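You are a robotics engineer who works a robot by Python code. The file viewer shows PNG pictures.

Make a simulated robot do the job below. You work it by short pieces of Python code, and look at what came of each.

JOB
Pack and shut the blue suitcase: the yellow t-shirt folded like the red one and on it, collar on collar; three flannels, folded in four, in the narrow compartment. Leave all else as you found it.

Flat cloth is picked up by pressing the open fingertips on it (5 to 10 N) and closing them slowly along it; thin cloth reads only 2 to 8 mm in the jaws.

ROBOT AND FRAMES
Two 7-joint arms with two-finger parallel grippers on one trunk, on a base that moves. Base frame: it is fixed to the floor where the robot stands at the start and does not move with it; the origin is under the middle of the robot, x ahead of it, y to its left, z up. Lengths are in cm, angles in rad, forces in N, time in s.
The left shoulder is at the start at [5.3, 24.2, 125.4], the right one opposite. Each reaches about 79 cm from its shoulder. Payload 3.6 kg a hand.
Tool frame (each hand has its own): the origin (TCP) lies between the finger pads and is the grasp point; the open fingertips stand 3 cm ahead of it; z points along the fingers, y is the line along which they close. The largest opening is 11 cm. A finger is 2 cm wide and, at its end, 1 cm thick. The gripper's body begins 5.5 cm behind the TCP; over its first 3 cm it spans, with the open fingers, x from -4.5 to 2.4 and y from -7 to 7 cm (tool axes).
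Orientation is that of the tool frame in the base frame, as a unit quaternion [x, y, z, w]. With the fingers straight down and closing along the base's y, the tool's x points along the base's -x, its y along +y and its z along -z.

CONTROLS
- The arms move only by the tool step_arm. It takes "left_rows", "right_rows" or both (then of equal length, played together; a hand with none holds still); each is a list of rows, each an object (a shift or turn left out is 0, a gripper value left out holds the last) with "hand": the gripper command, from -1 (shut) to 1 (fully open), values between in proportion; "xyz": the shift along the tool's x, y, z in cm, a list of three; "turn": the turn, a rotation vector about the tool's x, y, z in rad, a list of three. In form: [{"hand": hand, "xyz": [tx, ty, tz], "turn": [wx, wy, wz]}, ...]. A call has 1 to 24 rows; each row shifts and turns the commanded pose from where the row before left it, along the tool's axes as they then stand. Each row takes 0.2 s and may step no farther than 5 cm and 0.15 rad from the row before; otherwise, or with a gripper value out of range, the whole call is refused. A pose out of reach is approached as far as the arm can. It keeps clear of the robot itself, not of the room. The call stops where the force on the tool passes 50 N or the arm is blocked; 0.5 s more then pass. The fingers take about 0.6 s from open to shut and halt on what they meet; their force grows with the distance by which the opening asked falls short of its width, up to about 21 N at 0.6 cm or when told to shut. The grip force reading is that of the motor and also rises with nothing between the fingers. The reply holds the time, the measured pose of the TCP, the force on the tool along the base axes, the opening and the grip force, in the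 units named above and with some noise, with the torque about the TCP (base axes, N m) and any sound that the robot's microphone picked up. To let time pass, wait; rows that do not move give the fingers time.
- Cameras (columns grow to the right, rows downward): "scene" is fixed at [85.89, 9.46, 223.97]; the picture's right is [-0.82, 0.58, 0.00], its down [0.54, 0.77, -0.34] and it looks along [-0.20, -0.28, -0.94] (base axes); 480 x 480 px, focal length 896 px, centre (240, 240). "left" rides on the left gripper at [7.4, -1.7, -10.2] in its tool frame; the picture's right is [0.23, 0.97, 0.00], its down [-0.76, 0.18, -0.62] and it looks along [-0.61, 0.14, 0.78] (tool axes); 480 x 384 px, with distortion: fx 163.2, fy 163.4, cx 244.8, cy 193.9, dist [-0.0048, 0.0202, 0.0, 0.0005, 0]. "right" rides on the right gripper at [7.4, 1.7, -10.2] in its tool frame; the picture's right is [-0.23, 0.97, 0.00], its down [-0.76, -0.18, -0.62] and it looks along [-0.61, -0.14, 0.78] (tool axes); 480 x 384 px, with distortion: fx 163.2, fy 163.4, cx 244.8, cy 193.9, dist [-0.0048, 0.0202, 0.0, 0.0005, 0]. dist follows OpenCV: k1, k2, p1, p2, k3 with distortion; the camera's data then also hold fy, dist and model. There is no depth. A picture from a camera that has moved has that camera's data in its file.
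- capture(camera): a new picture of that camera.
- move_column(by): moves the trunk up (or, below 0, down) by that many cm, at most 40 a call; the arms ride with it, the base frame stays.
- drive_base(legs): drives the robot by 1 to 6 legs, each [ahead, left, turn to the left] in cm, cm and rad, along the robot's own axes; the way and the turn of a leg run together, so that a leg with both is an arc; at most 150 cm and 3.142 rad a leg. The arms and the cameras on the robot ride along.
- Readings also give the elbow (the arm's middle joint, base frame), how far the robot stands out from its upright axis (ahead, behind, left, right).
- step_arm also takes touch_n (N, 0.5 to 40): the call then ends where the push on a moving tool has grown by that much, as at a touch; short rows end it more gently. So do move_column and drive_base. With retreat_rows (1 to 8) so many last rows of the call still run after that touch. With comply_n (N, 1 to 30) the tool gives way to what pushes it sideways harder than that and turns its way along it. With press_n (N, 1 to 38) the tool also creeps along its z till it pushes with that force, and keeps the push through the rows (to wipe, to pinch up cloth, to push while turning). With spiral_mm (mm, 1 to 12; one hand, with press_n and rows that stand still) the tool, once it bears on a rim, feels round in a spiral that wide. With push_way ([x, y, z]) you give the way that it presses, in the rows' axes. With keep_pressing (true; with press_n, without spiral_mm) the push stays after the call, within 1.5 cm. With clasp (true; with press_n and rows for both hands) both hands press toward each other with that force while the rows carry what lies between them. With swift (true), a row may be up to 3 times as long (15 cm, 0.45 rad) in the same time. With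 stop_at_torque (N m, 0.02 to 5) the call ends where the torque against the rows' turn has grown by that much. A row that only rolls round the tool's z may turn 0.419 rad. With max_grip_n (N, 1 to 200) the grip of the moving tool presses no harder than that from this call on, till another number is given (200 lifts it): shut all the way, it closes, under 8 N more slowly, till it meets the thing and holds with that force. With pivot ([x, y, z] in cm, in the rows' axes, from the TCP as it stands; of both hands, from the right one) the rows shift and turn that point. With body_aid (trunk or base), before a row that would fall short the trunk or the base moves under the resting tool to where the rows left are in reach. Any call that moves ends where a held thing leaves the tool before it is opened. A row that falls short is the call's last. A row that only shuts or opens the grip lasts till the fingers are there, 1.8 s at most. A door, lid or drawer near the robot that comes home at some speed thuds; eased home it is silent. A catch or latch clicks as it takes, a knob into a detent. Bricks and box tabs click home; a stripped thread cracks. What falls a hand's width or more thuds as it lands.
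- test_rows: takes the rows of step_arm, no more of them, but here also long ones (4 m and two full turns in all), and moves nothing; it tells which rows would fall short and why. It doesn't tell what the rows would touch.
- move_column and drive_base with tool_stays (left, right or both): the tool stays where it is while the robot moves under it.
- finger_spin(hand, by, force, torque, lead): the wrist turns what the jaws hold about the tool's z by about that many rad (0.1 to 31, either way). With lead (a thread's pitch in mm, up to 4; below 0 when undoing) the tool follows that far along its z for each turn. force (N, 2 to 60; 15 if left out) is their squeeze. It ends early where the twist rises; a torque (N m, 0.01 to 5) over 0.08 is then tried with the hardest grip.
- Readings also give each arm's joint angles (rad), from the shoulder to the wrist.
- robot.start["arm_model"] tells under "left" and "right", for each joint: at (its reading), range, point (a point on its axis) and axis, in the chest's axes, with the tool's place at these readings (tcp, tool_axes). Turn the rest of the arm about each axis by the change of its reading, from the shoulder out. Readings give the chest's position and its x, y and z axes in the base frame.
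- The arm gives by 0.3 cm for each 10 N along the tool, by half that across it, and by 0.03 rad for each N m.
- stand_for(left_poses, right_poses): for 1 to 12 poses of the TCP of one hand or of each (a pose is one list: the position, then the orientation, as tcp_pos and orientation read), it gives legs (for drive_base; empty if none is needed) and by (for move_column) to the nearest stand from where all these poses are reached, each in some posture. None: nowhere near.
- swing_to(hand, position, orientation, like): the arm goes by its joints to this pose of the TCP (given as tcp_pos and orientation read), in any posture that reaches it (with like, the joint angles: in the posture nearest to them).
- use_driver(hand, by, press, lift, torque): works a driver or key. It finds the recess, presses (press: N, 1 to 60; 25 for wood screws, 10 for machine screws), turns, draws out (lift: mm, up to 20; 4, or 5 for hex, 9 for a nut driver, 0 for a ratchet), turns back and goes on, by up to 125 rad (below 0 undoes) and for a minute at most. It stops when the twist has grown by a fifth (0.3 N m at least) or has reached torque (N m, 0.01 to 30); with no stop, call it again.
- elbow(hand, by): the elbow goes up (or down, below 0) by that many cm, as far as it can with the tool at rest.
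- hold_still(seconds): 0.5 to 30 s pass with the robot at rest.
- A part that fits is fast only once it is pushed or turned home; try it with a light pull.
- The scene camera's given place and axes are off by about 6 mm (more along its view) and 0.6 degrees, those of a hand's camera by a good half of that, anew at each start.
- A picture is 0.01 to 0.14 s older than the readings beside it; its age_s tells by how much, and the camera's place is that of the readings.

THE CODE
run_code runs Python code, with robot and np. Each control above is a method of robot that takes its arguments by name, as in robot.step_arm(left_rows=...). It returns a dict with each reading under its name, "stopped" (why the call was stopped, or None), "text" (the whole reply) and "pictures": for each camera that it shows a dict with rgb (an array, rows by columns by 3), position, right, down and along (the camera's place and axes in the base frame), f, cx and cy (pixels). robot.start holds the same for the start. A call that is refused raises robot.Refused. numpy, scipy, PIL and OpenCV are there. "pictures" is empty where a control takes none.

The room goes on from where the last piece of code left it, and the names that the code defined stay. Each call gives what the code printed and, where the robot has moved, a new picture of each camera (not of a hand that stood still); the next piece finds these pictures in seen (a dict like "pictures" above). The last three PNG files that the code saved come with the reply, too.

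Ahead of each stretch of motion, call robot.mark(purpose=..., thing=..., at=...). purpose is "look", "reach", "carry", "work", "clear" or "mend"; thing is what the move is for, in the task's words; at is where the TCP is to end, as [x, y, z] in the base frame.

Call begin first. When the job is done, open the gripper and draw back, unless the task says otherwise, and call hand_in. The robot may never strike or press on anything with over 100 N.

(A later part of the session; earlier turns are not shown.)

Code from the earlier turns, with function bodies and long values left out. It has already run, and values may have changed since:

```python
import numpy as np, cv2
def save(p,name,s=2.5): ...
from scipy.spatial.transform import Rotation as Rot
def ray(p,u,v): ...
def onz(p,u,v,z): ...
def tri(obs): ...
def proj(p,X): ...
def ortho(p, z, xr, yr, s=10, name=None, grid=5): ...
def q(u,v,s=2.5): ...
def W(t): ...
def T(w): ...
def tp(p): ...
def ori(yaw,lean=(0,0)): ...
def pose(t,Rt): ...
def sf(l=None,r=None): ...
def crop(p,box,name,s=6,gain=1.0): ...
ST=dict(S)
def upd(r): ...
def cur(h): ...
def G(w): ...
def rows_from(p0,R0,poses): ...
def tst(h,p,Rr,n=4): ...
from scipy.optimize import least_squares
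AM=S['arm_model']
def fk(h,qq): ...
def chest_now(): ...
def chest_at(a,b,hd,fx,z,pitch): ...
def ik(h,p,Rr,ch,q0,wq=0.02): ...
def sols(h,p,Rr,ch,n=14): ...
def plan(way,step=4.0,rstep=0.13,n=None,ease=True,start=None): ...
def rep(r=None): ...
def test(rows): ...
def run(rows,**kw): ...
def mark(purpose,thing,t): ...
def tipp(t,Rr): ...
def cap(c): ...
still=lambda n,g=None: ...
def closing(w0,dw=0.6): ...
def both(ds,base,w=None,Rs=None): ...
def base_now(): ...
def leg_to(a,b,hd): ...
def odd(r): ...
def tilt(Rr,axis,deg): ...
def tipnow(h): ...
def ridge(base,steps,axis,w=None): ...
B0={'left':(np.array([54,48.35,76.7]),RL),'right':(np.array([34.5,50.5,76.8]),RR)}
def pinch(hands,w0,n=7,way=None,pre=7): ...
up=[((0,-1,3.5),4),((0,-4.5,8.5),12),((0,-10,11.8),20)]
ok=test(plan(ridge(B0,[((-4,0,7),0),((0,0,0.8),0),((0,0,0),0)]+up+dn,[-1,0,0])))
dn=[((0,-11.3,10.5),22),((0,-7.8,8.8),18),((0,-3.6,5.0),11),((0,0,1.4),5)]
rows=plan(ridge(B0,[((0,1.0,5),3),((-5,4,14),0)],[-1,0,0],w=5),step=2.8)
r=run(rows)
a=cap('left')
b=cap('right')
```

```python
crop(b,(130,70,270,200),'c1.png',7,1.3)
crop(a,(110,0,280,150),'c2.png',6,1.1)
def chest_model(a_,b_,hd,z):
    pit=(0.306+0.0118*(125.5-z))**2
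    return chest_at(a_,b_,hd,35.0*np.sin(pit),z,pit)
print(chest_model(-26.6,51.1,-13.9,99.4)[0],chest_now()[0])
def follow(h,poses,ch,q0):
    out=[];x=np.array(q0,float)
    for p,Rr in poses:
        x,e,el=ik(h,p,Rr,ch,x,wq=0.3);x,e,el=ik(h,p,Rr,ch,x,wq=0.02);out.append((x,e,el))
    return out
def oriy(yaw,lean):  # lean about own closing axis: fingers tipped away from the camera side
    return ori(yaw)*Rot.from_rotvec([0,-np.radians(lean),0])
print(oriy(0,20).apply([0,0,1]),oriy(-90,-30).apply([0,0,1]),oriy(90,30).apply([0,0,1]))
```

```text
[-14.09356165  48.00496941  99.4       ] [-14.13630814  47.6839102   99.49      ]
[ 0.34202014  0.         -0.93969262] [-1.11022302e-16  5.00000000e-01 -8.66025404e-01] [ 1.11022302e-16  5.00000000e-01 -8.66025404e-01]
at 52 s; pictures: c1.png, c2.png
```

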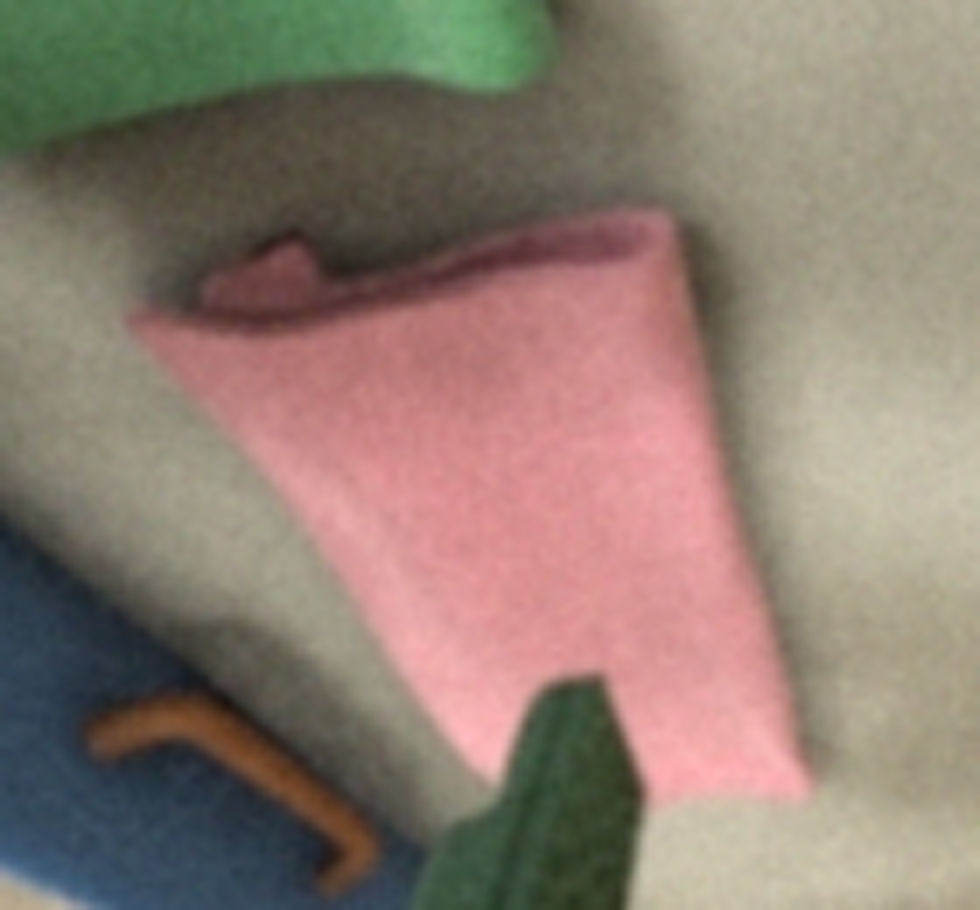

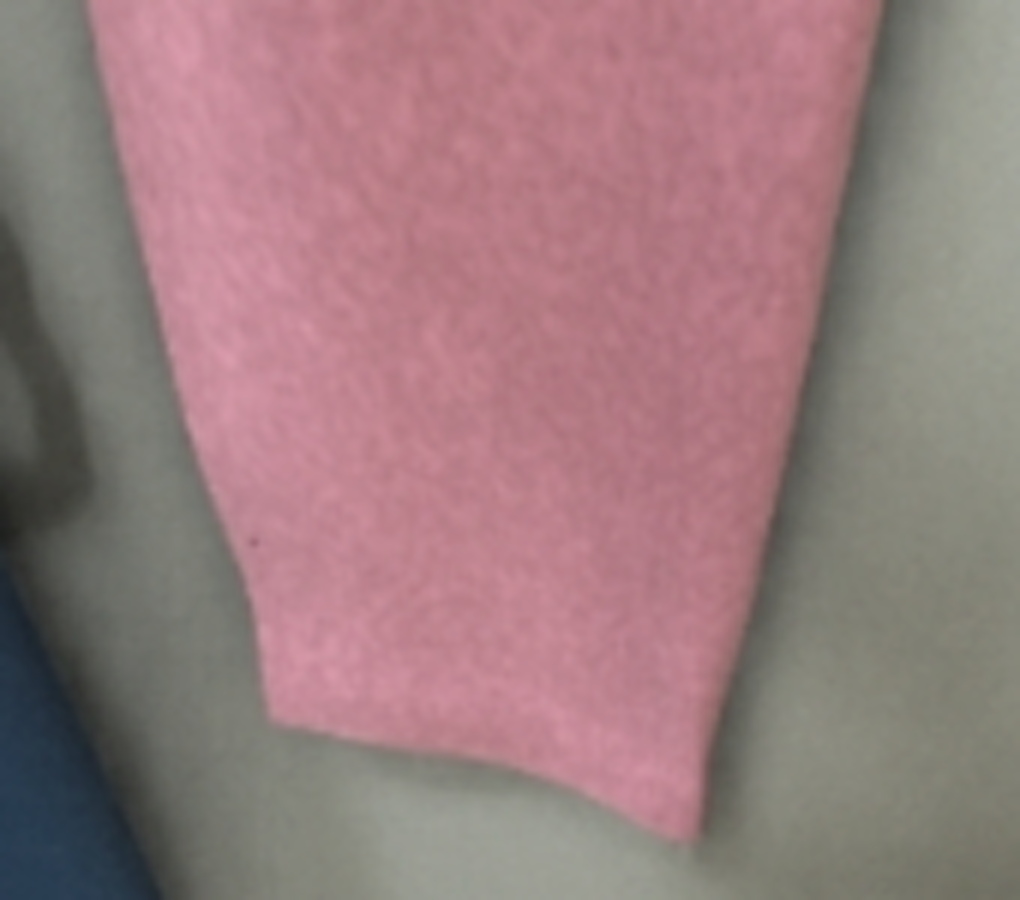

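```python
def follow2(h,poses,chs,q0,j3=-1.5):
    out=[];x=np.array(q0,float);rg=np.array(AM[h]['range'])
    for (p,Rr),ch in zip(poses,chs):
        c,C=ch;pc=C.T@(np.array(p)-c);Rc=C.T@Rr.as_matrix();x=np.clip(x,rg[:,0]+1e-3,rg[:,1]-1e-3)
        def f(y):
            a_,b_,_=fk(h,y);return np.r_[a_-pc,20*Rot.from_matrix(Rc.T@b_).as_rotvec(),0.3*(y[2]-j3)]
        s=least_squares(f,x,bounds=(rg[:,0],rg[:,1]),max_nfev=40);x=s.x
        out.append((x,np.linalg.norm(s.fun[:6]),C@fk(h,x)[2][3]+c))
    return out
TL=oriy(-90,-30);TR=oriy(90,25)
AX=[0,-1,0]   # tilt>0: fingers toward +a
print(tilt(ori(0),AX,20).apply([0,0,1]))
def shirtkeys(af):
    return [((43.3,0,0),0),((41,-5,18),12),((af+24,-12,38),28),((af+12,-12,27),25),((af,-12,17.5),12),((af+8,-12,11),0),((af+17,-12,1.5),0)]
for stand,z0,z1,af in [((-26,55,5),97,97,18),((-26,55,5),97,110,18),((-26,56,0),97,110,18)]:
    print(stand,z0,z1,af)
    ks=shirtkeys(af);chs=[chest_model(*stand,z0)]*2+[chest_model(*stand,z1)]*5
    for h,Rh,bb,q0 in(('left',TL,108,[1.9,.5,-1.5,1,1.8,-1.7,-.5]),('right',TR,68.5,[1.7,-.1,-1.4,1,1.6,-1.8,0])):
        poses=[(tipp(np.array(d)+[0,bb,76.7],tilt(Rh,AX,t)),tilt(Rh,AX,t)) for d,t in ks]
        for x,e,el in follow2(h,poses,chs,q0): print('  ',h,x.round(2),round(e,1),el.round(0))
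```

```text
[ 0.34202014  0.         -0.93969262]
(-26, 55, 5) 97 97 18
   left [ 1.95  0.56 -1.5   0.74  1.65 -2.   -0.83] 0.0 [14. 97. 96.]
   left [ 2.27  0.68 -1.5   1.15  1.99 -2.39 -0.39] 0.0 [ 11. 100. 104.]
   left [ 2.62  0.38 -1.5   0.78  2.01 -2.41 -0.45] 0.0 [ 11.  92. 114.]
   left [ 2.56  0.88 -1.51  1.77  2.62 -2.86  0.44] 0.0 [  4. 104. 108.]
   left [ 2.77  1.11 -1.83  2.24  2.86 -2.79  0.6 ] 0.0 [ -3. 108. 107.]
   left [ 2.33  0.92 -1.67  1.89  2.75 -2.86  0.49] 0.0 [  6. 105. 103.]
   left [ 1.96  0.73 -1.5   1.52  2.14 -2.54  0.05] 0.0 [ 11. 101.  96.]
   right [ 1.96 -0.04 -1.5   0.74  2.24 -1.52 -0.3 ] 0.0 [22. 39. 96.]
   right [ 2.31  0.22 -1.5   1.18  2.32 -1.6  -0.05] 0.0 [ 21.  31. 106.]
   right [ 2.66  0.23 -1.5   0.91  2.49 -1.81 -0.22] 0.0 [ 16.  30. 116.]
   right [ 2.62  0.56 -1.5   1.8   2.33 -1.56  0.23] 0.0 [ 15.  20. 113.]
   right [ 2.56  0.63 -1.5   2.23  2.33 -1.42  0.55] 0.0 [ 16.  18. 111.]
   right [ 2.24  0.6  -1.5   1.93  2.34 -1.5   0.3 ] 0.0 [ 20.  19. 103.]
   right [ 1.98  0.52 -1.5   1.62  2.16 -1.47  0.01] 0.0 [21. 22. 96.]
(-26, 55, 5) 97 110 18
   left [ 1.95  0.56 -1.5   0.74  1.65 -2.   -0.83] 0.0 [14. 97. 96.]
   left [ 2.27  0.68 -1.5   1.15  1.99 -2.39 -0.39] 0.0 [ 11. 100. 104.]
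   left [ 2.18  0.47 -1.5   0.97  1.77 -2.13 -0.44] 0.0 [  8.  94. 120.]
   left [ 2.03  0.89 -1.5   1.8   1.97 -2.37  0.11] 0.0 [  1. 104. 115.]
   left [ 1.85  1.1  -1.5   2.2   2.24 -2.6   0.45] 0.0 [ -4. 108. 110.]
   left [ 1.7   0.83 -1.5   1.68  2.07 -2.48  0.1 ] 0.0 [  3. 103. 107.]
   left [ 1.55  0.52 -1.5   1.07  1.61 -2.03 -0.4 ] 0.0 [  8.  95. 102.]
   right [ 1.96 -0.04 -1.5   0.74  2.24 -1.52 -0.3 ] 0.0 [22. 39. 96.]
   right [ 2.31  0.22 -1.5   1.18  2.32 -1.6  -0.05] 0.0 [ 21.  31. 106.]
   right [ 2.22  0.33 -1.5   1.12  2.19 -1.52 -0.29] 0.0 [ 15.  27. 122.]
   right [ 2.07  0.58 -1.5   1.87  1.92 -1.42  0.18] 0.0 [ 14.  20. 117.]
   right [ 1.89  0.62 -1.5   2.22  1.85 -1.44  0.53] 0.0 [ 14.  18. 112.]
   right [ 1.71  0.56 -1.5   1.76  2.02 -1.4   0.1 ] 0.0 [ 15.  20. 107.]
   right [ 1.54  0.37 -1.5   1.23  1.99 -1.32 -0.33] 0.0 [ 16.  26. 102.]
(-26, 56, 0) 97 110 18
   left [ 1.94  0.76 -1.5   0.95  1.7  -2.07 -0.72] 0.0 [ 14. 100.  95.]
   left [ 2.29  0.84 -1.5   1.28  2.07 -2.49 -0.28] 0.0 [ 12. 102. 103.]
   left [ 2.2   0.63 -1.5   1.13  1.83 -2.24 -0.31] 0.0 [  9.  96. 120.]
   left [ 2.05  1.02 -1.5   1.9   2.05 -2.46  0.21] 0.0 [  2. 105. 114.]
   left [ 1.86  1.23 -1.5   2.28  2.31 -2.65  0.53] 0.0 [ -3. 109. 110.]
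   left [ 1.69  0.96 -1.5   1.79  2.12 -2.51  0.18] 0.0 [  4. 104. 107.]
   left [ 1.53  0.68 -1.5   1.22  1.66 -2.08 -0.3 ] 0.0 [  9.  97. 103.]
   right [ 1.98 -0.3  -1.5   0.36  2.32 -1.58 -0.48] 0.0 [19. 44. 96.]
   right [ 2.31  0.07 -1.5   1.03  2.36 -1.6  -0.14] 0.0 [ 19.  32. 107.]
   right [ 2.22  0.19 -1.5   0.98  2.23 -1.51 -0.39] 0.0 [ 13.  29. 122.]
   right [ 2.07  0.47 -1.5   1.78  1.93 -1.39  0.1 ] 0.0 [ 12.  20. 117.]
   right [ 1.88  0.54 -1.5   2.15  1.86 -1.42  0.45] 0.0 [ 12.  18. 112.]
   right [ 1.71  0.44 -1.5   1.67  2.04 -1.42  0.03] 0.0 [ 13.  21. 107.]
   right [ 1.55  0.23 -1.5   1.09  2.03 -1.35 -0.41] 0.0 [ 14.  27. 102.]
at 52 s; pictures: none, as the robot has not moved
```

```python
def sfT(l=None,r=None):
    kw={}
    if l: kw['left_poses']=[pose(tipp(t,Rr),Rr) for t,Rr in l]
    if r: kw['right_poses']=[pose(tipp(t,Rr),Rr) for t,Rr in r]
    o=robot.stand_for(**kw)
    if o['legs'] is None: print('None');return
    p,h=base_now();p=p.copy()
    for f,l_,t in o['legs']:
        p=p+Rot.from_euler('z',h+t/2).apply([f,l_,0])[:2];h+=t
    print(p.round(1),round(np.degrees(h),1),'z',ST['chest position'][2]+o['by'])
for ll,lr in((0,30),(0,38),(-10,30)):
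  for yl in (0,180):
    A=oriy(yl,ll if yl==0 else -ll);Bq=oriy(0,lr)
    print(yl,ll,lr,'pick',end=' ');sfT([((40,77,77),A)],[((27,77,77),Bq)])
    print('   place',end=' ');sfT([((42,7,82),A),((42,27,104),A)],[((29,7,82),Bq),((29,27,104),Bq)])
```

```text
0 0 30 pick [-13.9  71.2] -13.9 z 109.49
   place [-17.4  25.7] -28.9 z 109.49
180 0 30 pick [-13.9  71.2] -13.9 z 109.49
   place [-17.4  25.7] -28.9 z 109.49
0 0 38 pick [-13.9  71.2] -13.9 z 109.49
   place [-17.4  25.7] -28.9 z 109.49
180 0 38 pick [-13.9  71.2] -13.9 z 109.49
   place [-17.4  25.7] -28.9 z 109.49
0 -10 30 pick [-13.9  71.2] -13.9 z 109.49
   place [-17.4  25.7] -28.9 z 109.49
180 -10 30 pick [-13.9  71.2] -13.9 z 109.49
   place [-17.4  25.7] -28.9 z 109.49
at 52 s; pictures: scene
```

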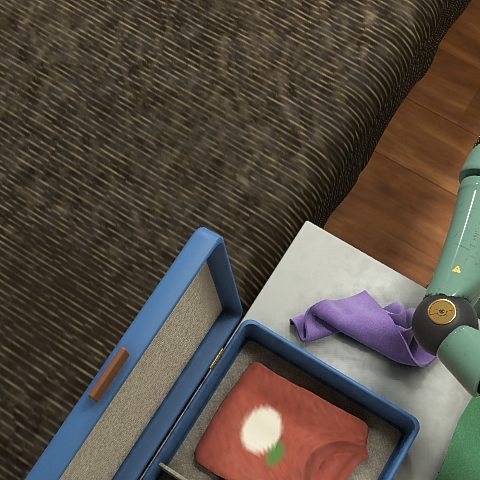

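```python
def segd(a0,a1,b0,b1):
    t=np.linspace(0,1,25)[:,None];A=a0+(a1-a0)*t;B=b0+(b1-b0)*t
    return np.linalg.norm(A[:,None]-B[None],axis=2).min()
def links(h,x,ch):
    c,C=ch;tcp,Rm,pts=fk(h,x);return [C@pts[1]+c,C@pts[3]+c,C@pts[5]+c,C@tcp+c]
def check(stand,z,Ls,Rs,ql=[1.9,.5,-1.5,1,1.8,-1.7,1.3],qr=[1.7,-.1,-1.4,1,1.6,-1.8,1.8]):
    ch=chest_model(*stand,z);print(stand,z)
    fl=follow2('left',[(tipp(t,Rr),Rr) for t,Rr in Ls],[ch]*len(Ls),ql);fr=follow2('right',[(tipp(t,Rr),Rr) for t,Rr in Rs],[ch]*len(Rs),qr)
    for (xl,el,ell),(xr,er,elr) in zip(fl,fr):
        A=links('left',xl,ch);Bk=links('right',xr,ch)
        print('  L',xl.round(2),round(el,1),ell.round(0),'R',xr.round(2),round(er,1),elr.round(0),'wr',Bk[2].round(0),'d Lfore-Rhand %.1f Lhand-Rfore %.1f'%(segd(A[1],A[2],Bk[2],Bk[3]),segd(A[2],A[3],Bk[1],Bk[2])))
A=oriy(0,0);Bq=oriy(0,30)
for st in [(-26,62,0),(-26,64,5)]:
    check(st,100,[((40,77,77),A),((40,70,101),A)],[((27,77,77),Bq),((27,70,101),Bq)])
A20=oriy(20,0);B20=oriy(20,30)
check((-26,58,0),100,[((38,79,77),A20),((38,72,101),A20)],[((25.8,74.5,77),B20),((25.8,67.5,101),B20)])
for st in [(-26,30,-25),(-26,35,-35),(-26,25,-20)]:
    At=tilt(A,[1,0,0],-15);Bt=tilt(Bq,[1,0,0],-15)
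    check(st,100,[((42.5,30,104),A),((42.5,6,82),At)],[((29.5,30,104),Bq),((29.5,6,82),Bt)])
```

```text
(-26, 62, 0) 100
  L [ 1.89  0.41 -1.5   1.23  2.15 -1.96  1.46] 0.0 [18. 96. 98.] R [ 1.74 -0.24 -1.5   1.49  1.59 -2.15  2.4 ] 0.0 [17. 48. 94.] wr [16. 77. 96.] d Lfore-Rhand 15.6 Lhand-Rfore 24.0
  L [ 2.35  0.01 -1.5   0.6   2.77 -2.54  1.66] 0.0 [ 17.  84. 112.] R [ 2.52 -0.02 -1.5   1.54  2.29 -2.01  2.23] 0.0 [ 14.  41. 117.] wr [ 16.  70. 120.] d Lfore-Rhand 10.5 Lhand-Rfore 24.0
(-26, 64, 5) 100
  L [ 1.9   0.18 -1.5   1.03  2.14 -1.96  1.4 ] 0.0 [17. 95. 98.] R [ 1.75 -0.06 -1.5   1.7   1.67 -2.24  2.54] 0.0 [20. 48. 94.] wr [16. 77. 96.] d Lfore-Rhand 14.7 Lhand-Rfore 23.7
  L [ 2.36 -0.3  -1.47  0.19  2.65 -2.48  1.42] 1.2 [ 13.  80. 111.] R [ 2.51  0.16 -1.5   1.71  2.34 -2.08  2.34] 0.0 [ 17.  41. 116.] wr [ 16.  70. 120.] d Lfore-Rhand 7.1 Lhand-Rfore 22.6
(-26, 58, 0) 100
  L [ 1.89  0.6  -1.5   1.4   2.16 -1.96  1.78] 0.0 [16. 97. 98.] R [ 1.74 -0.17 -1.5   1.61  1.49 -1.94  2.01] 0.0 [18. 42. 93.] wr [15. 71. 96.] d Lfore-Rhand 19.8 Lhand-Rfore 24.0
  L [ 2.35  0.28 -1.5   0.96  2.81 -2.53  2.1 ] 0.0 [ 17.  88. 112.] R [ 2.53  0.06 -1.5   1.64  2.21 -1.77  1.83] 0.0 [ 14.  35. 117.] wr [ 15.  64. 120.] d Lfore-Rhand 17.3 Lhand-Rfore 24.0
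(-26, 30, -25) 100
  L [ 2.53  0.61 -1.74  1.11  2.86 -2.46  1.91] 0.9 [ 25.  50. 114.] R [ 2.68 -0.4  -1.57  1.01  2.36 -1.68  1.54] 0.1 [  2.   7. 118.] wr [ 18.  30. 123.] d Lfore-Rhand 15.3 Lhand-Rfore 23.5
  L [ 1.98  0.21 -1.5   0.88  2.19 -1.71  1.62] 0.0 [ 27.  36. 101.] R [ 1.9   0.19 -1.5   1.77  1.62 -1.99  1.69] 0.0 [  4. -14.  98.] wr [ 18.  11. 100.] d Lfore-Rhand 20.1 Lhand-Rfore 24.0
(-26, 35, -35) 100
  L [ 2.68  0.78 -1.93  1.25  2.86 -2.38  1.94] 1.2 [ 26.  52. 115.] R [ 2.69 -0.4  -1.57  1.05  2.34 -1.49  1.35] 1.8 [ -3.   8. 118.] wr [ 17.  28. 122.] d Lfore-Rhand 18.3 Lhand-Rfore 25.0
  L [ 1.98  0.41 -1.5   1.01  2.17 -1.7   1.73] 0.0 [ 30.  38. 101.] R [ 1.91  0.05 -1.5   1.56  1.54 -1.81  1.4 ] 0.0 [ -2. -10.  99.] wr [ 18.  11. 100.] d Lfore-Rhand 21.0 Lhand-Rfore 24.0
(-26, 25, -20) 100
  L [ 2.51  0.58 -1.71  1.08  2.86 -2.48  1.84] 0.9 [ 23.  49. 114.] R [ 2.68 -0.4  -1.57  1.02  2.35 -1.69  1.64] 0.9 [  3.   4. 118.] wr [ 18.  29. 123.] d Lfore-Rhand 14.8 Lhand-Rfore 24.1
  L [ 1.98  0.21 -1.5   0.93  2.2  -1.71  1.59] 0.0 [ 26.  36. 101.] R [ 1.9   0.18 -1.5   1.82  1.7  -2.11  1.88] 0.0 [  8. -16.  98.] wr [ 18.  11. 100.] d Lfore-Rhand 19.8 Lhand-Rfore 24.0
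at 52 s; pictures: none, as the robot has not moved
```

```python
mark('reach','yellow t-shirt',(43.3,106,80))
lg=leg_to(-26.4,54,6);print(lg)
r=upd(robot.drive_base(legs=[lg]));odd(r);rep(r)
TL=oriy(-90,-30);TR=oriy(90,25)
rows=plan({'left':[(tipp((40,101,90),TL),TL,5)],'right':[(tipp((39,67,90),TR),TR,5)]})
if test(rows): r=run(rows)
a=cap('left');b=cap('right')
ortho(a,76.5,(5,70),(75,125),16,'oL.png',5);ortho(b,76.5,(-5,70),(50,125),12,'oR.png',5)
```

```text
[-0.004618702721533095, 2.890294780507722, 0.3476548245743669]
['stands out: [75.0, 30.0, 42.0, 31.0]']
left: p[43.3 80.5 93.6] tip[44.3 80.9 90.7] z[ 0.32  0.11 -0.94] yaw20 w5.02 g0.1 F[-0.2 -0.6 -0.7] el[ 13.  93. 104.] q[ 2.12  0.45 -1.44  1.19  2.01 -1.99  1.62]
right: p[23.7 75.8 93.4] tip[25.  76.3 90.7] z[ 0.45  0.16 -0.88] yaw20 w5.04 g0.1 F[-0.1  0.7 -0.4] el[ 18.  46. 101.] q[ 1.97 -0.29 -1.22  1.4   1.86 -2.29  2.13]
base[-26.6  53.6] hd5.6 chest[-13.6  55.1  99.5] pitch0.376 travel[-10.9, 65.4] t53.7 stopped:None
test 19 rows: every row is in reach
["left joints allow a turn about the tool's z of: [2.618, -3.665]", "right joints allow a turn about the tool's z of: [2.967, -3.142]"]
left: p[40.  99.5 92.7] tip[ 40.  101.   90.1] z[-0.    0.5  -0.87] yaw-90 w5.02 g0.1 F[ 0.4  0.  -0.1] el[ 13.  95. 102.] q[ 2.02  0.53 -1.31  0.94  1.94 -2.57 -0.41]
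right: p[39.  65.7 92.7] tip[39. 67. 90.] z[ 0.    0.42 -0.91] yaw90 w5.04 g0.1 F[ 0.3 -0.1 -0.8] el[20. 40. 96.] q[ 1.79 -0.13 -0.69  0.93  1.89 -2.24  0.2 ]
base[-26.6  53.6] hd5.6 chest[-13.6  55.   99.5] pitch0.376 travel[-10.9, 65.4] t58.4 stopped:None
at 58 s; pictures: scene, right, left, oL.png, oR.png
```

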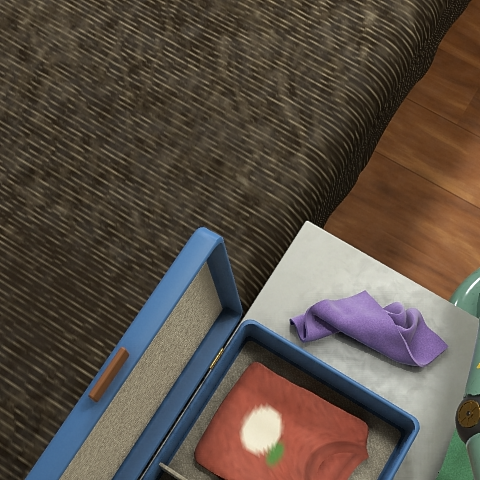

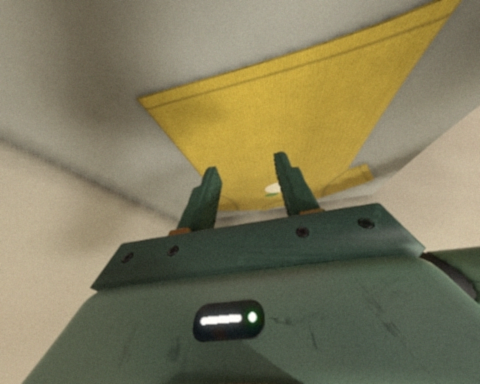

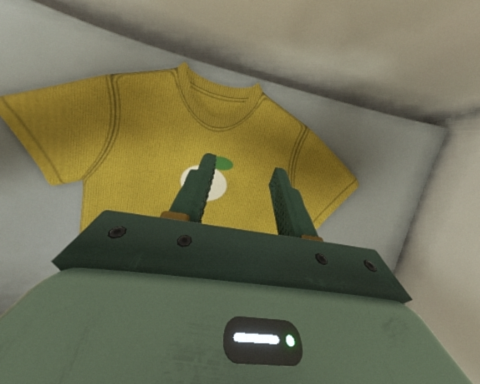

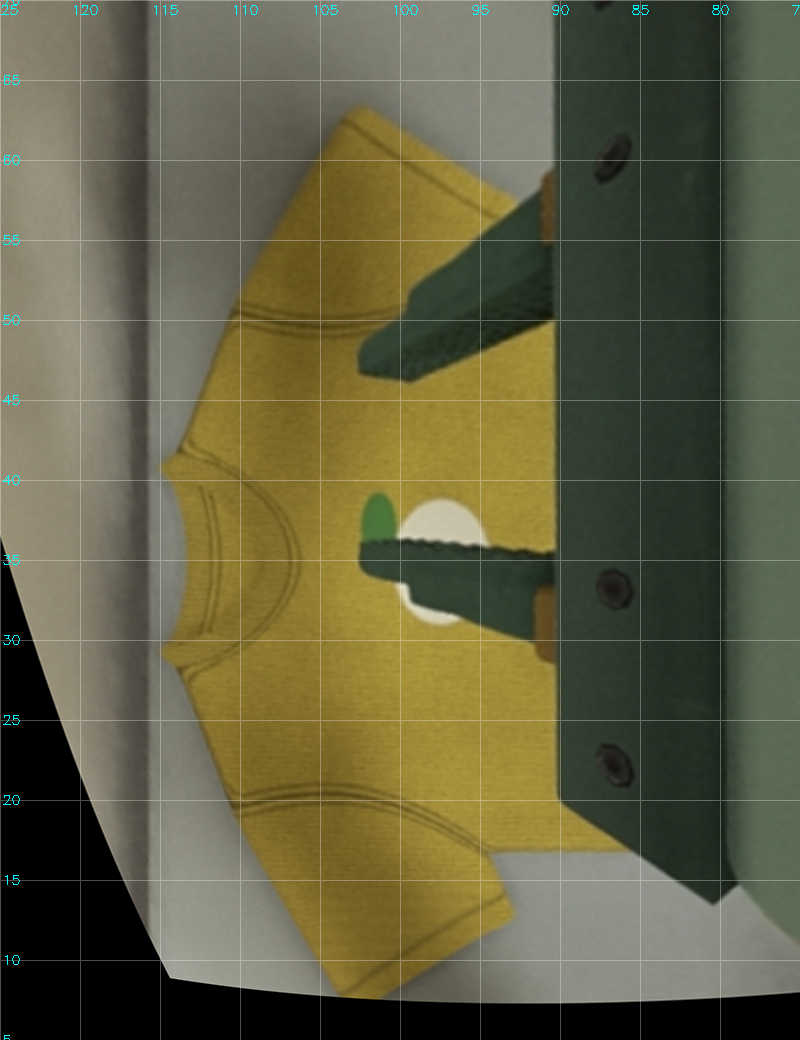

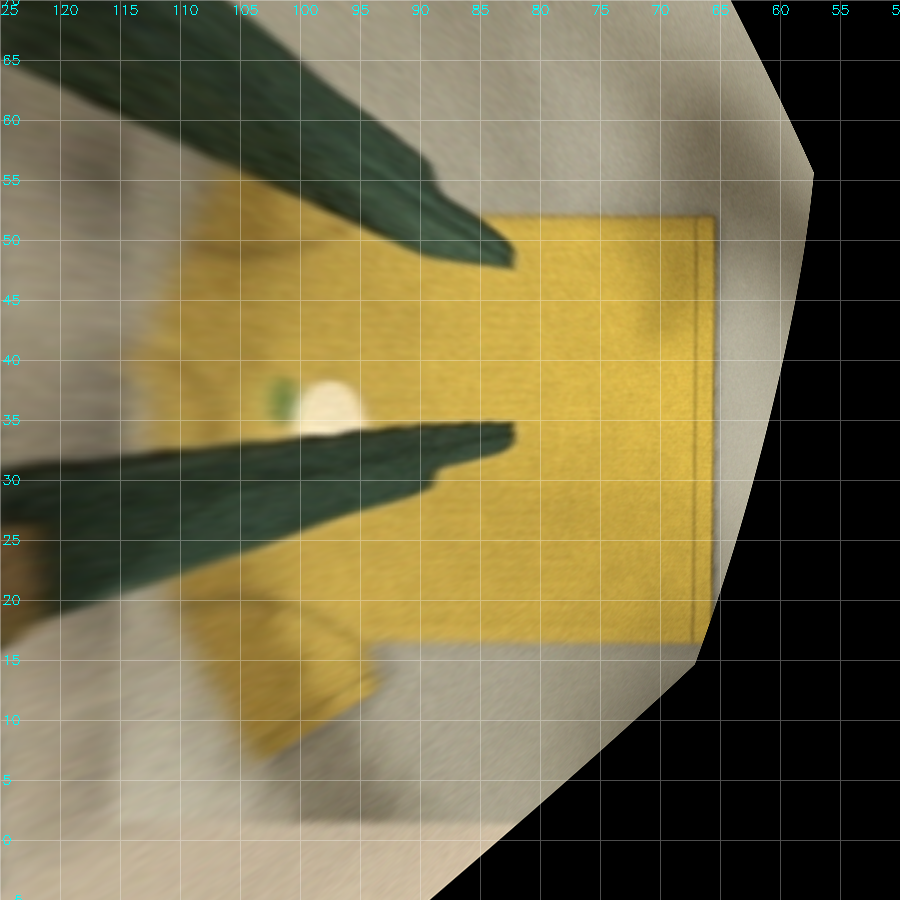

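```python
B1={'left':(np.array([44.4,108.7,76.7]),TL),'right':(np.array([43.7,69.0,76.8]),TR)}
app=[((-0.8,-1.5,6),0),((0,0,2),0),((0,0,0.5),0)]
lift=[((0,-0.5,4),2),((0,-5,19),14),((2.5,-11,38.5),32)]
lay1=[((-1.7,-11,36),32),((-6.7,-11,32),30),((-13.7,-11,25),24),((-20.7,-11,18),14)]
lay2=[((-17,-11,16.5),8),((-13.5,-11,12.5),0),((-10,-11,8.5),-3),((-6.5,-11,5),-3),((-3.5,-11,1.6),-3)]
test(plan(ridge(B1,app+[((0,0,0),0)],AX)))
test(plan(ridge(B1,app+lift,AX)))
test(plan(ridge(B1,app+lift+lay1+lay2,AX)))
```

```text
test 5 rows: left hand would fall short: row 4 (row 4: the arm is stretched; short by 3.3 cm and 0.0 rad; the last pose is in reach with the trunk moved by -5.0 cm; with body_aid the robot looks for a place from which the rows are in reach)
test 16 rows: left hand would fall short: row 4, 5, 16 (row 4: the arm is stretched; short by 1.0 cm and 0.0 rad; the last pose is in reach with the trunk moved by 5.0 cm; with body_aid the robot looks for a place from which the rows are in reach)
test 34 rows: left hand would fall short: row 3, 8 (row 3: the arm is stretched; short by 3.9 cm and 0.0 rad; another posture of the arm reaches the last pose; with body_aid the robot looks for a place from which the rows are in reach)
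at 58 s; pictures: scene
```

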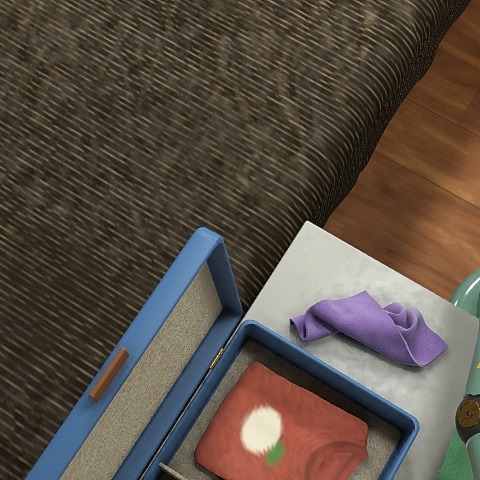

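```python
lg=leg_to(-23.0,54,5);print(lg)
r=upd(robot.drive_base(legs=[lg],tool_stays='both'));odd(r);rep(r)
test(plan(ridge(B1,app+[((0,0,0),0)],AX)))
test(plan(ridge(B1,app+lift,AX)))
test(plan(ridge(B1,app+lift+lay1+lay2,AX)))
```

```text
[3.5812967293546873, 0.08159419952089172, -0.009798467945576386]
['stands out: [72.0, 31.0, 49.0, 30.0]']
left: p[39.8 99.5 92.7] tip[ 39.8 101.   90.1] z[ 0.    0.5  -0.87] yaw-90 w5.02 g0.1 F[0.5 0.1 0.2] el[ 13. 100. 102.] q[ 2.07  0.7  -1.44  1.23  2.19 -2.66 -0.18]
right: p[38.9 65.8 92.8] tip[38.9 67.  90.1] z[ 0.    0.42 -0.91] yaw90 w5.04 g0.1 F[ 0.2 -0.2 -0.6] el[24. 38. 94.] q[ 1.74 -0.06 -0.75  1.17  2.   -2.28  0.38]
base[-23.4  54. ] hd5.2 chest[-10.1  55.3  99.5] pitch0.376 travel[-10.9, 65.4] t60.3 stopped:None
test 6 rows: every row is in reach
test 16 rows: every row is in reach
test 34 rows: every row is in reach
at 60 s; pictures: scene
```

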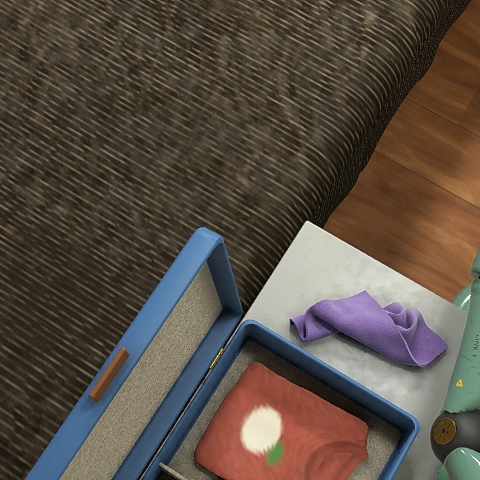

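```python
r=run(plan(ridge(B1,[((-0.8,-1.5,6),0),((0,-0.3,2),0),((0,-0.3,0.5),0)],AX),step=3))
r=run({'left_rows':still(7),'right_rows':still(7)},press_n=7.5,keep_pressing=True)
a=cap('left');b=cap('right')
ortho(a,76.5,(25,65),(90,125),20,'oL.png',5);ortho(b,76.5,(20,60),(55,90),20,'oR.png',5)
```

```text
["left joints allow a turn about the tool's z of: [2.094, -3.84]", "right joints allow a turn about the tool's z of: [3.142, -2.793]"]
left: p[ 44.4 106.9  79.8] tip[ 44.4 108.4  77.2] z[ 0.    0.5  -0.87] yaw-90 w5.02 g0.1 F[0.3 0.3 0.2] el[15. 97. 96.] q[ 1.8   0.59 -1.31  0.79  1.51 -2.03 -0.84]
right: p[43.7 67.4 80. ] tip[43.7 68.7 77.3] z[-0.    0.42 -0.91] yaw90 w5.04 g0.0 F[ 0.1  0.1 -0.7] el[22. 41. 90.] q[ 1.58 -0.17 -0.72  0.84  1.58 -1.93 -0.12]
base[-23.4  54. ] hd5.2 chest[-10.1  55.4  99.6] pitch0.376 travel[-10.9, 65.4] t62.2 stopped:None
["left joints allow a turn about the tool's z of: [2.094, -3.84]", "right joints allow a turn about the tool's z of: [3.142, -2.793]"]
left: p[ 44.4 107.2  79.4] tip[ 44.4 108.7  76.8] z[ 0.01  0.5  -0.86] yaw-90 w5.02 g0.1 F[ 1.5 -2.4  9.7] el[15. 97. 95.] q[ 1.79  0.59 -1.31  0.77  1.49 -2.   -0.86]
right: p[43.6 67.9 79.2] tip[43.6 69.2 76.5] z[ 0.    0.42 -0.91] yaw90 w5.04 g0.1 F[ 1.  -1.2  6.2] el[22. 42. 90.] q[ 1.58 -0.18 -0.72  0.81  1.56 -1.9  -0.15]
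base[-23.4  54. ] hd5.2 chest[-10.2  55.3  99.6] pitch0.374 travel[-10.9, 65.4] t63.9 stopped:None
at 64 s; pictures: scene, right, left, oL.png, oR.png
```

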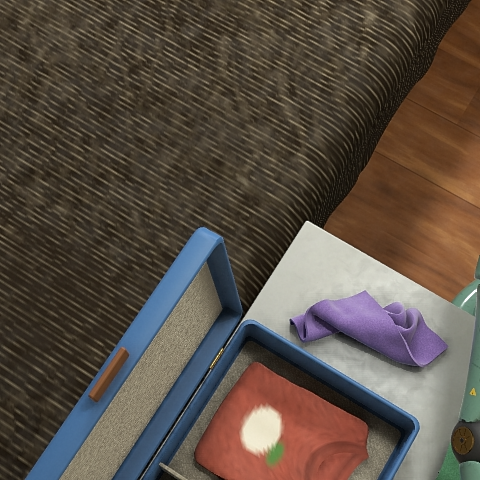

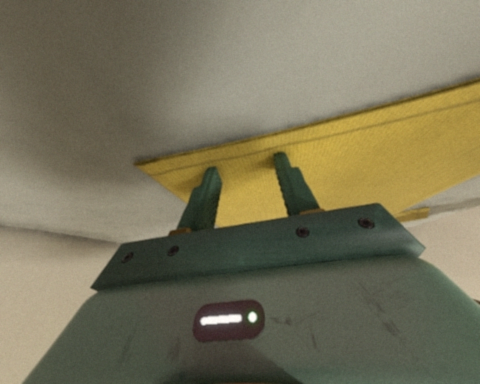

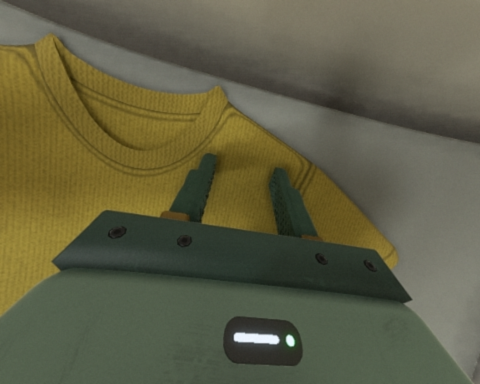

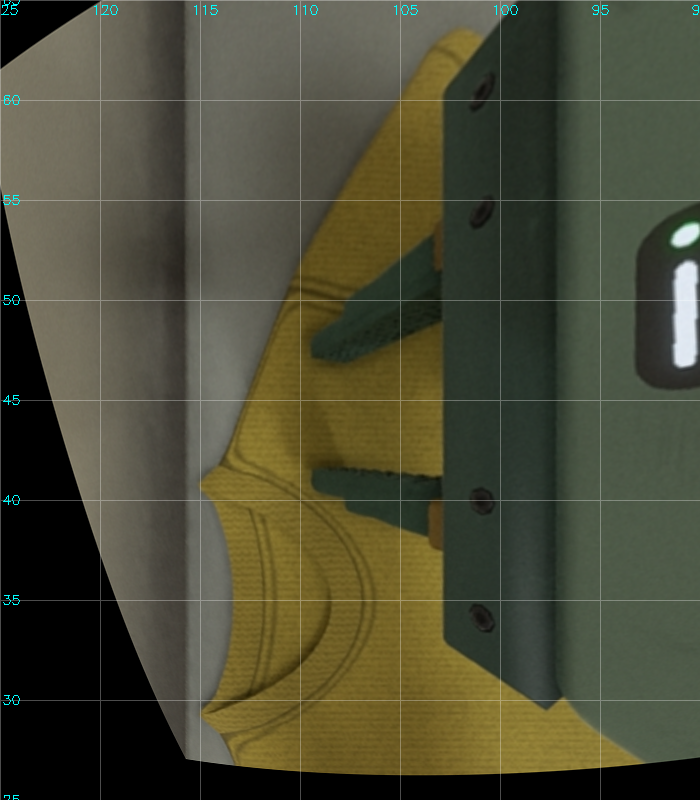

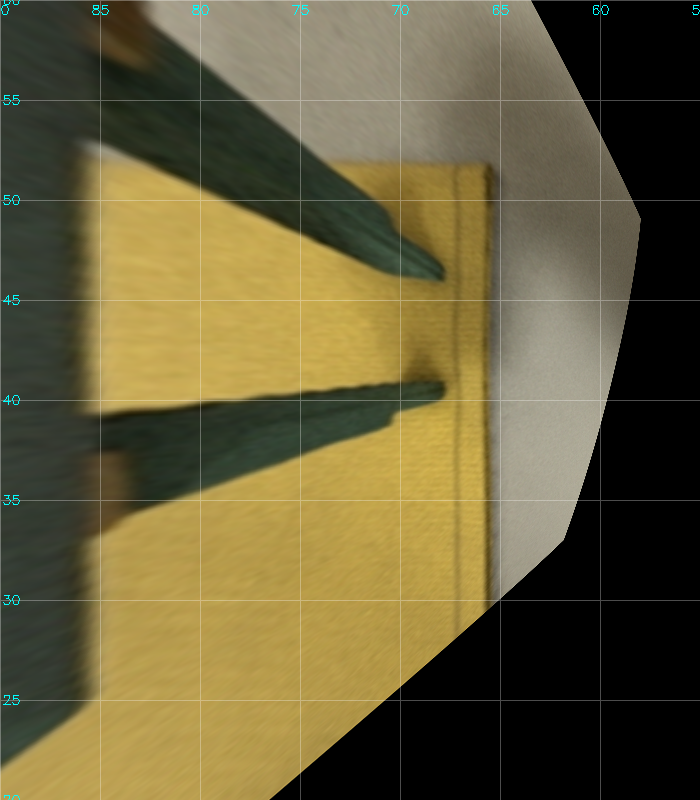

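```python
r=run({'left_rows':closing(5),'right_rows':closing(5)},press_n=7.5)
a=cap('left');b=cap('right');save(a,'l.png',2);save(b,'r.png',2)
```

```text
["left joints allow a turn about the tool's z of: [2.094, -3.84]", "right joints allow a turn about the tool's z of: [3.142, -2.793]"]
left: p[ 44.3 107.3  79.4] tip[ 44.3 108.8  76.8] z[-0.    0.5  -0.87] yaw-90 w0.41 g20.4 F[0.  0.  7.3] el[16. 97. 96.] q[ 1.79  0.58 -1.3   0.75  1.48 -2.   -0.87]
right: p[43.5 68.  79.2] tip[43.5 69.3 76.5] z[ 0.    0.43 -0.9 ] yaw90 w0.38 g20.9 F[-0.3 -0.4  9.3] el[22. 42. 90.] q[ 1.58 -0.18 -0.72  0.82  1.55 -1.89 -0.15]
base[-23.4  54. ] hd5.2 chest[-10.3  55.3  99.6] pitch0.374 travel[-10.9, 65.4] t67.8 stopped:None
at 68 s; pictures: scene, right, left, l.png, r.png
```

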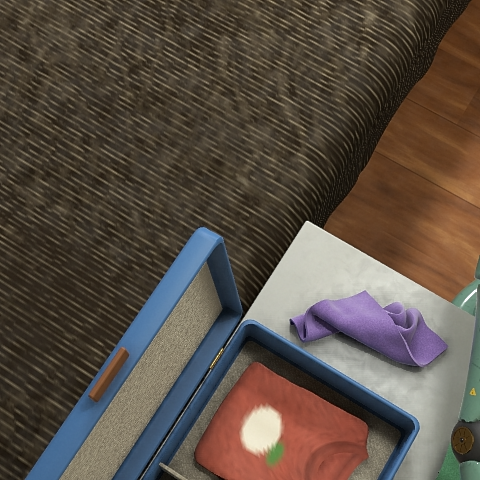

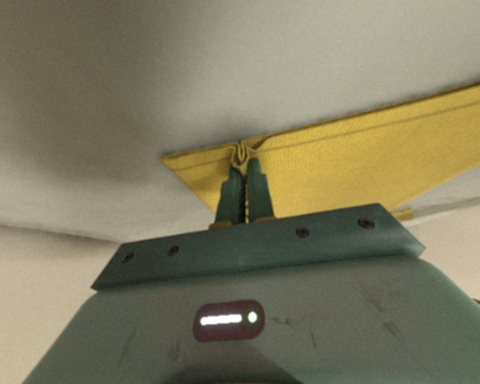

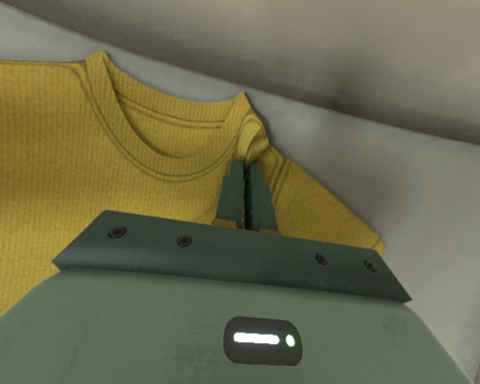

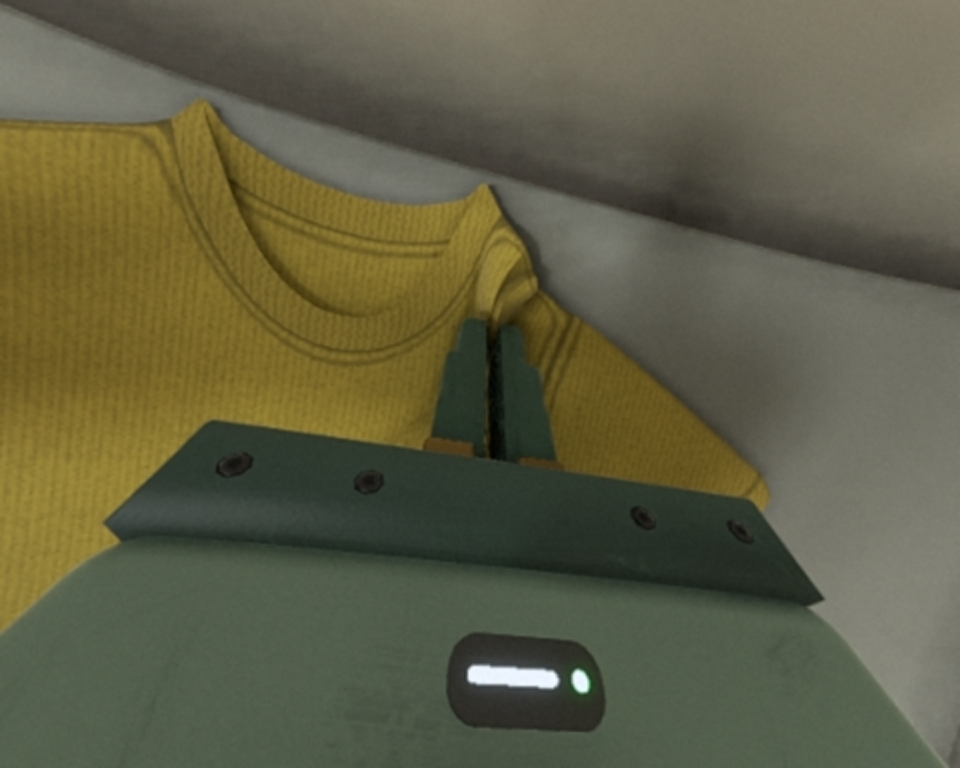

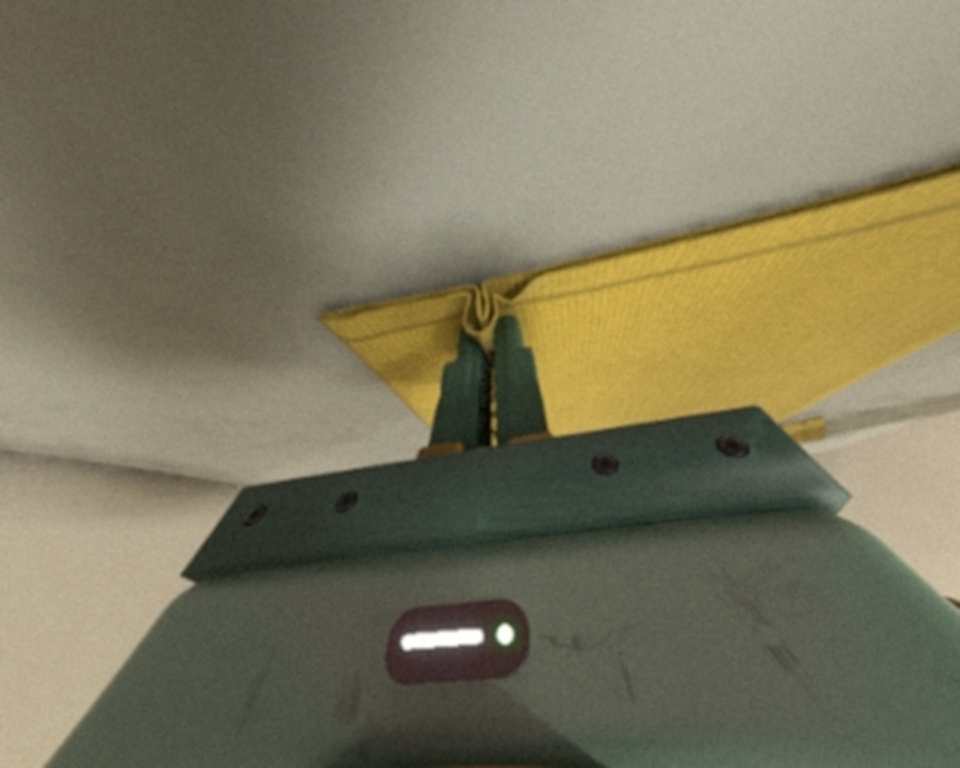

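```python
B1={'left':(np.array([44.35,108.8,76.8]),TL),'right':(np.array([43.55,69.2,76.6]),TR)}
mark('work','yellow t-shirt',B1['left'][0]+[2.5,-11,41])
r=run(plan(ridge(B1,lift,AX),step=2.2))
a=cap('left');b=cap('right');save(a,'l.png',2);save(b,'r.png',2)
```

```text
["left joints allow a turn about the tool's z of: [2.443, -3.491]", "right joints allow a turn about the tool's z of: [3.142, -2.967]"]
left: p[ 45.6  96.4 117. ] tip[ 47.   97.9 114.8] z[ 0.46  0.5  -0.74] yaw-73 w0.38 g21.3 F[ 0.  -0.7 -1.5] el[ 15.  92. 113.] q[ 2.39  0.4  -1.16  0.78  1.62 -2.34 -0.56]
right: p[ 44.8  57.3 116.9] tip[ 46.2  58.5 114.6] z[ 0.48  0.42 -0.77] yaw104 w0.38 g21.0 F[ 0.2  0.9 -1.2] el[ 23.  36. 109.] q[ 2.21 -0.01 -0.59  0.95  1.81 -2.31  0.01]
base[-23.4  54. ] hd5.2 chest[-10.1  55.4  99.5] pitch0.376 travel[-10.9, 65.4] t72.6 stopped:None
at 73 s; pictures: scene, right, left, l.png, r.png
```

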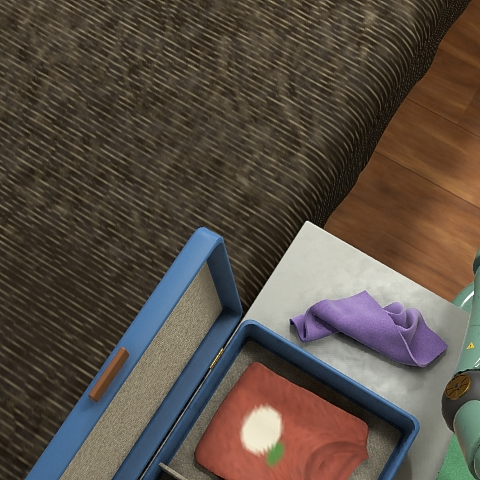

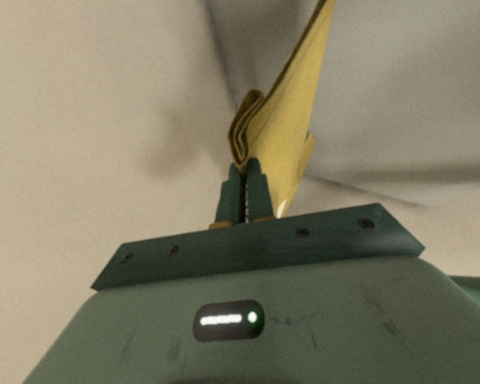

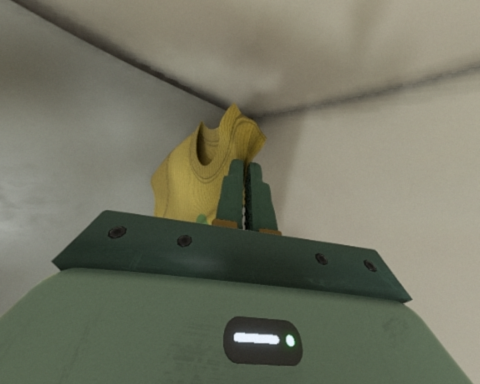

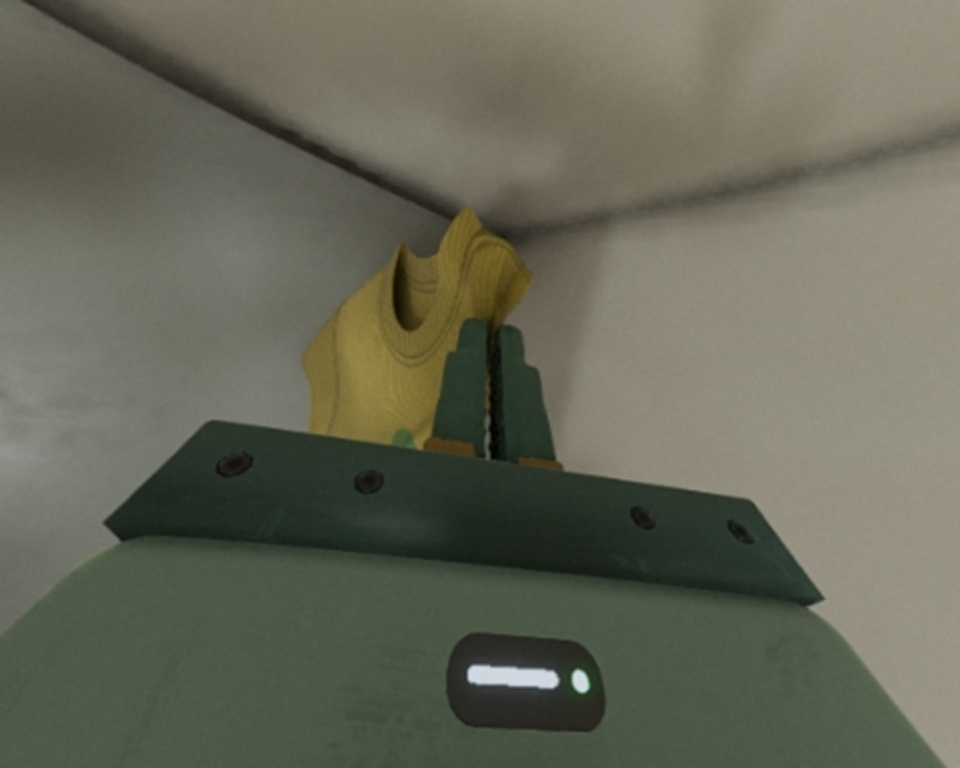

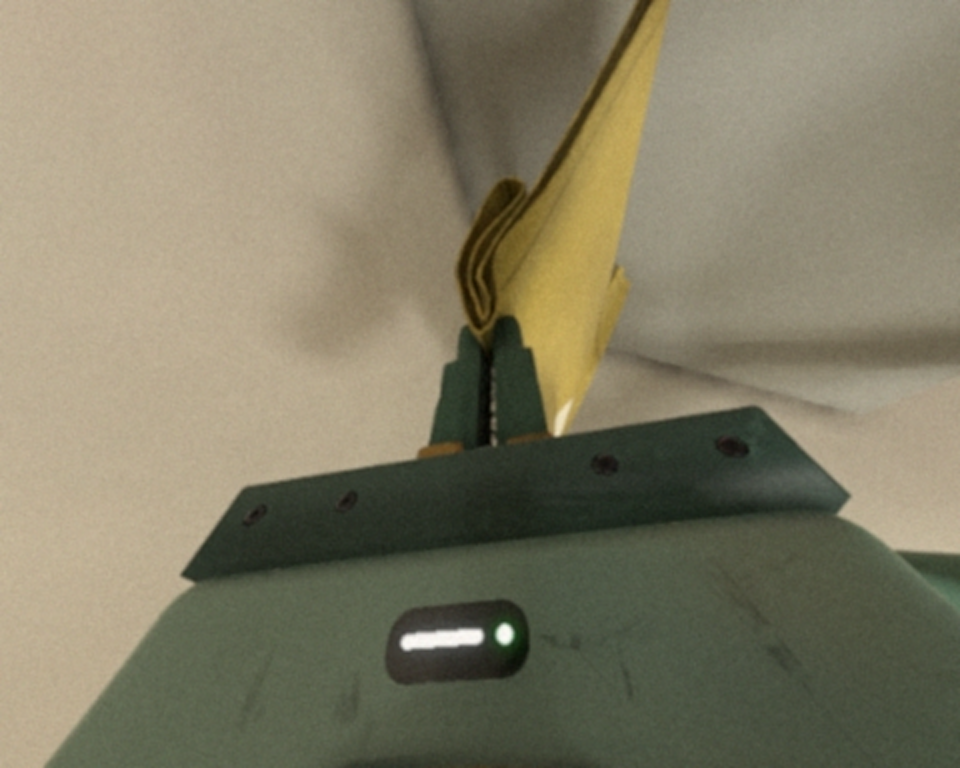

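```python
print(tri([(a,*q(303,357,2)),(b,*q(622,268,2))]),tri([(a,*q(303,357,2)),(b,*q(629,283,2))]))
for z in (76.5,78,80,84): print(z,onz(a,*q(303,357,2),z).round(1),onz(b,*q(622,268,2),z).round(1),onz(b,*q(629,283,2),z).round(1))
crop(a,(130,90,290,230),'c1.png',6,1.4);crop(b,(210,60,340,230),'c2.png',6,1.2)
```

```text
(array([46.46, 90.81, 76.58]), [0.43, 0.43]) (array([45.24, 91.18, 79.27]), [0.32, 0.32])
76.5 [46.  90.8 76.5] [46.9 91.  76.5] [45.2 94.1 76.5]
78 [45.8 91.  78. ] [46.7 89.5 78. ] [45.1 92.5 78. ]
80 [45.4 91.3 80. ] [46.4 87.5 80. ] [44.8 90.3 80. ]
84 [44.8 91.8 84. ] [45.8 83.5 84. ] [44.4 86.1 84. ]
at 73 s; pictures: c1.png, c2.png
```

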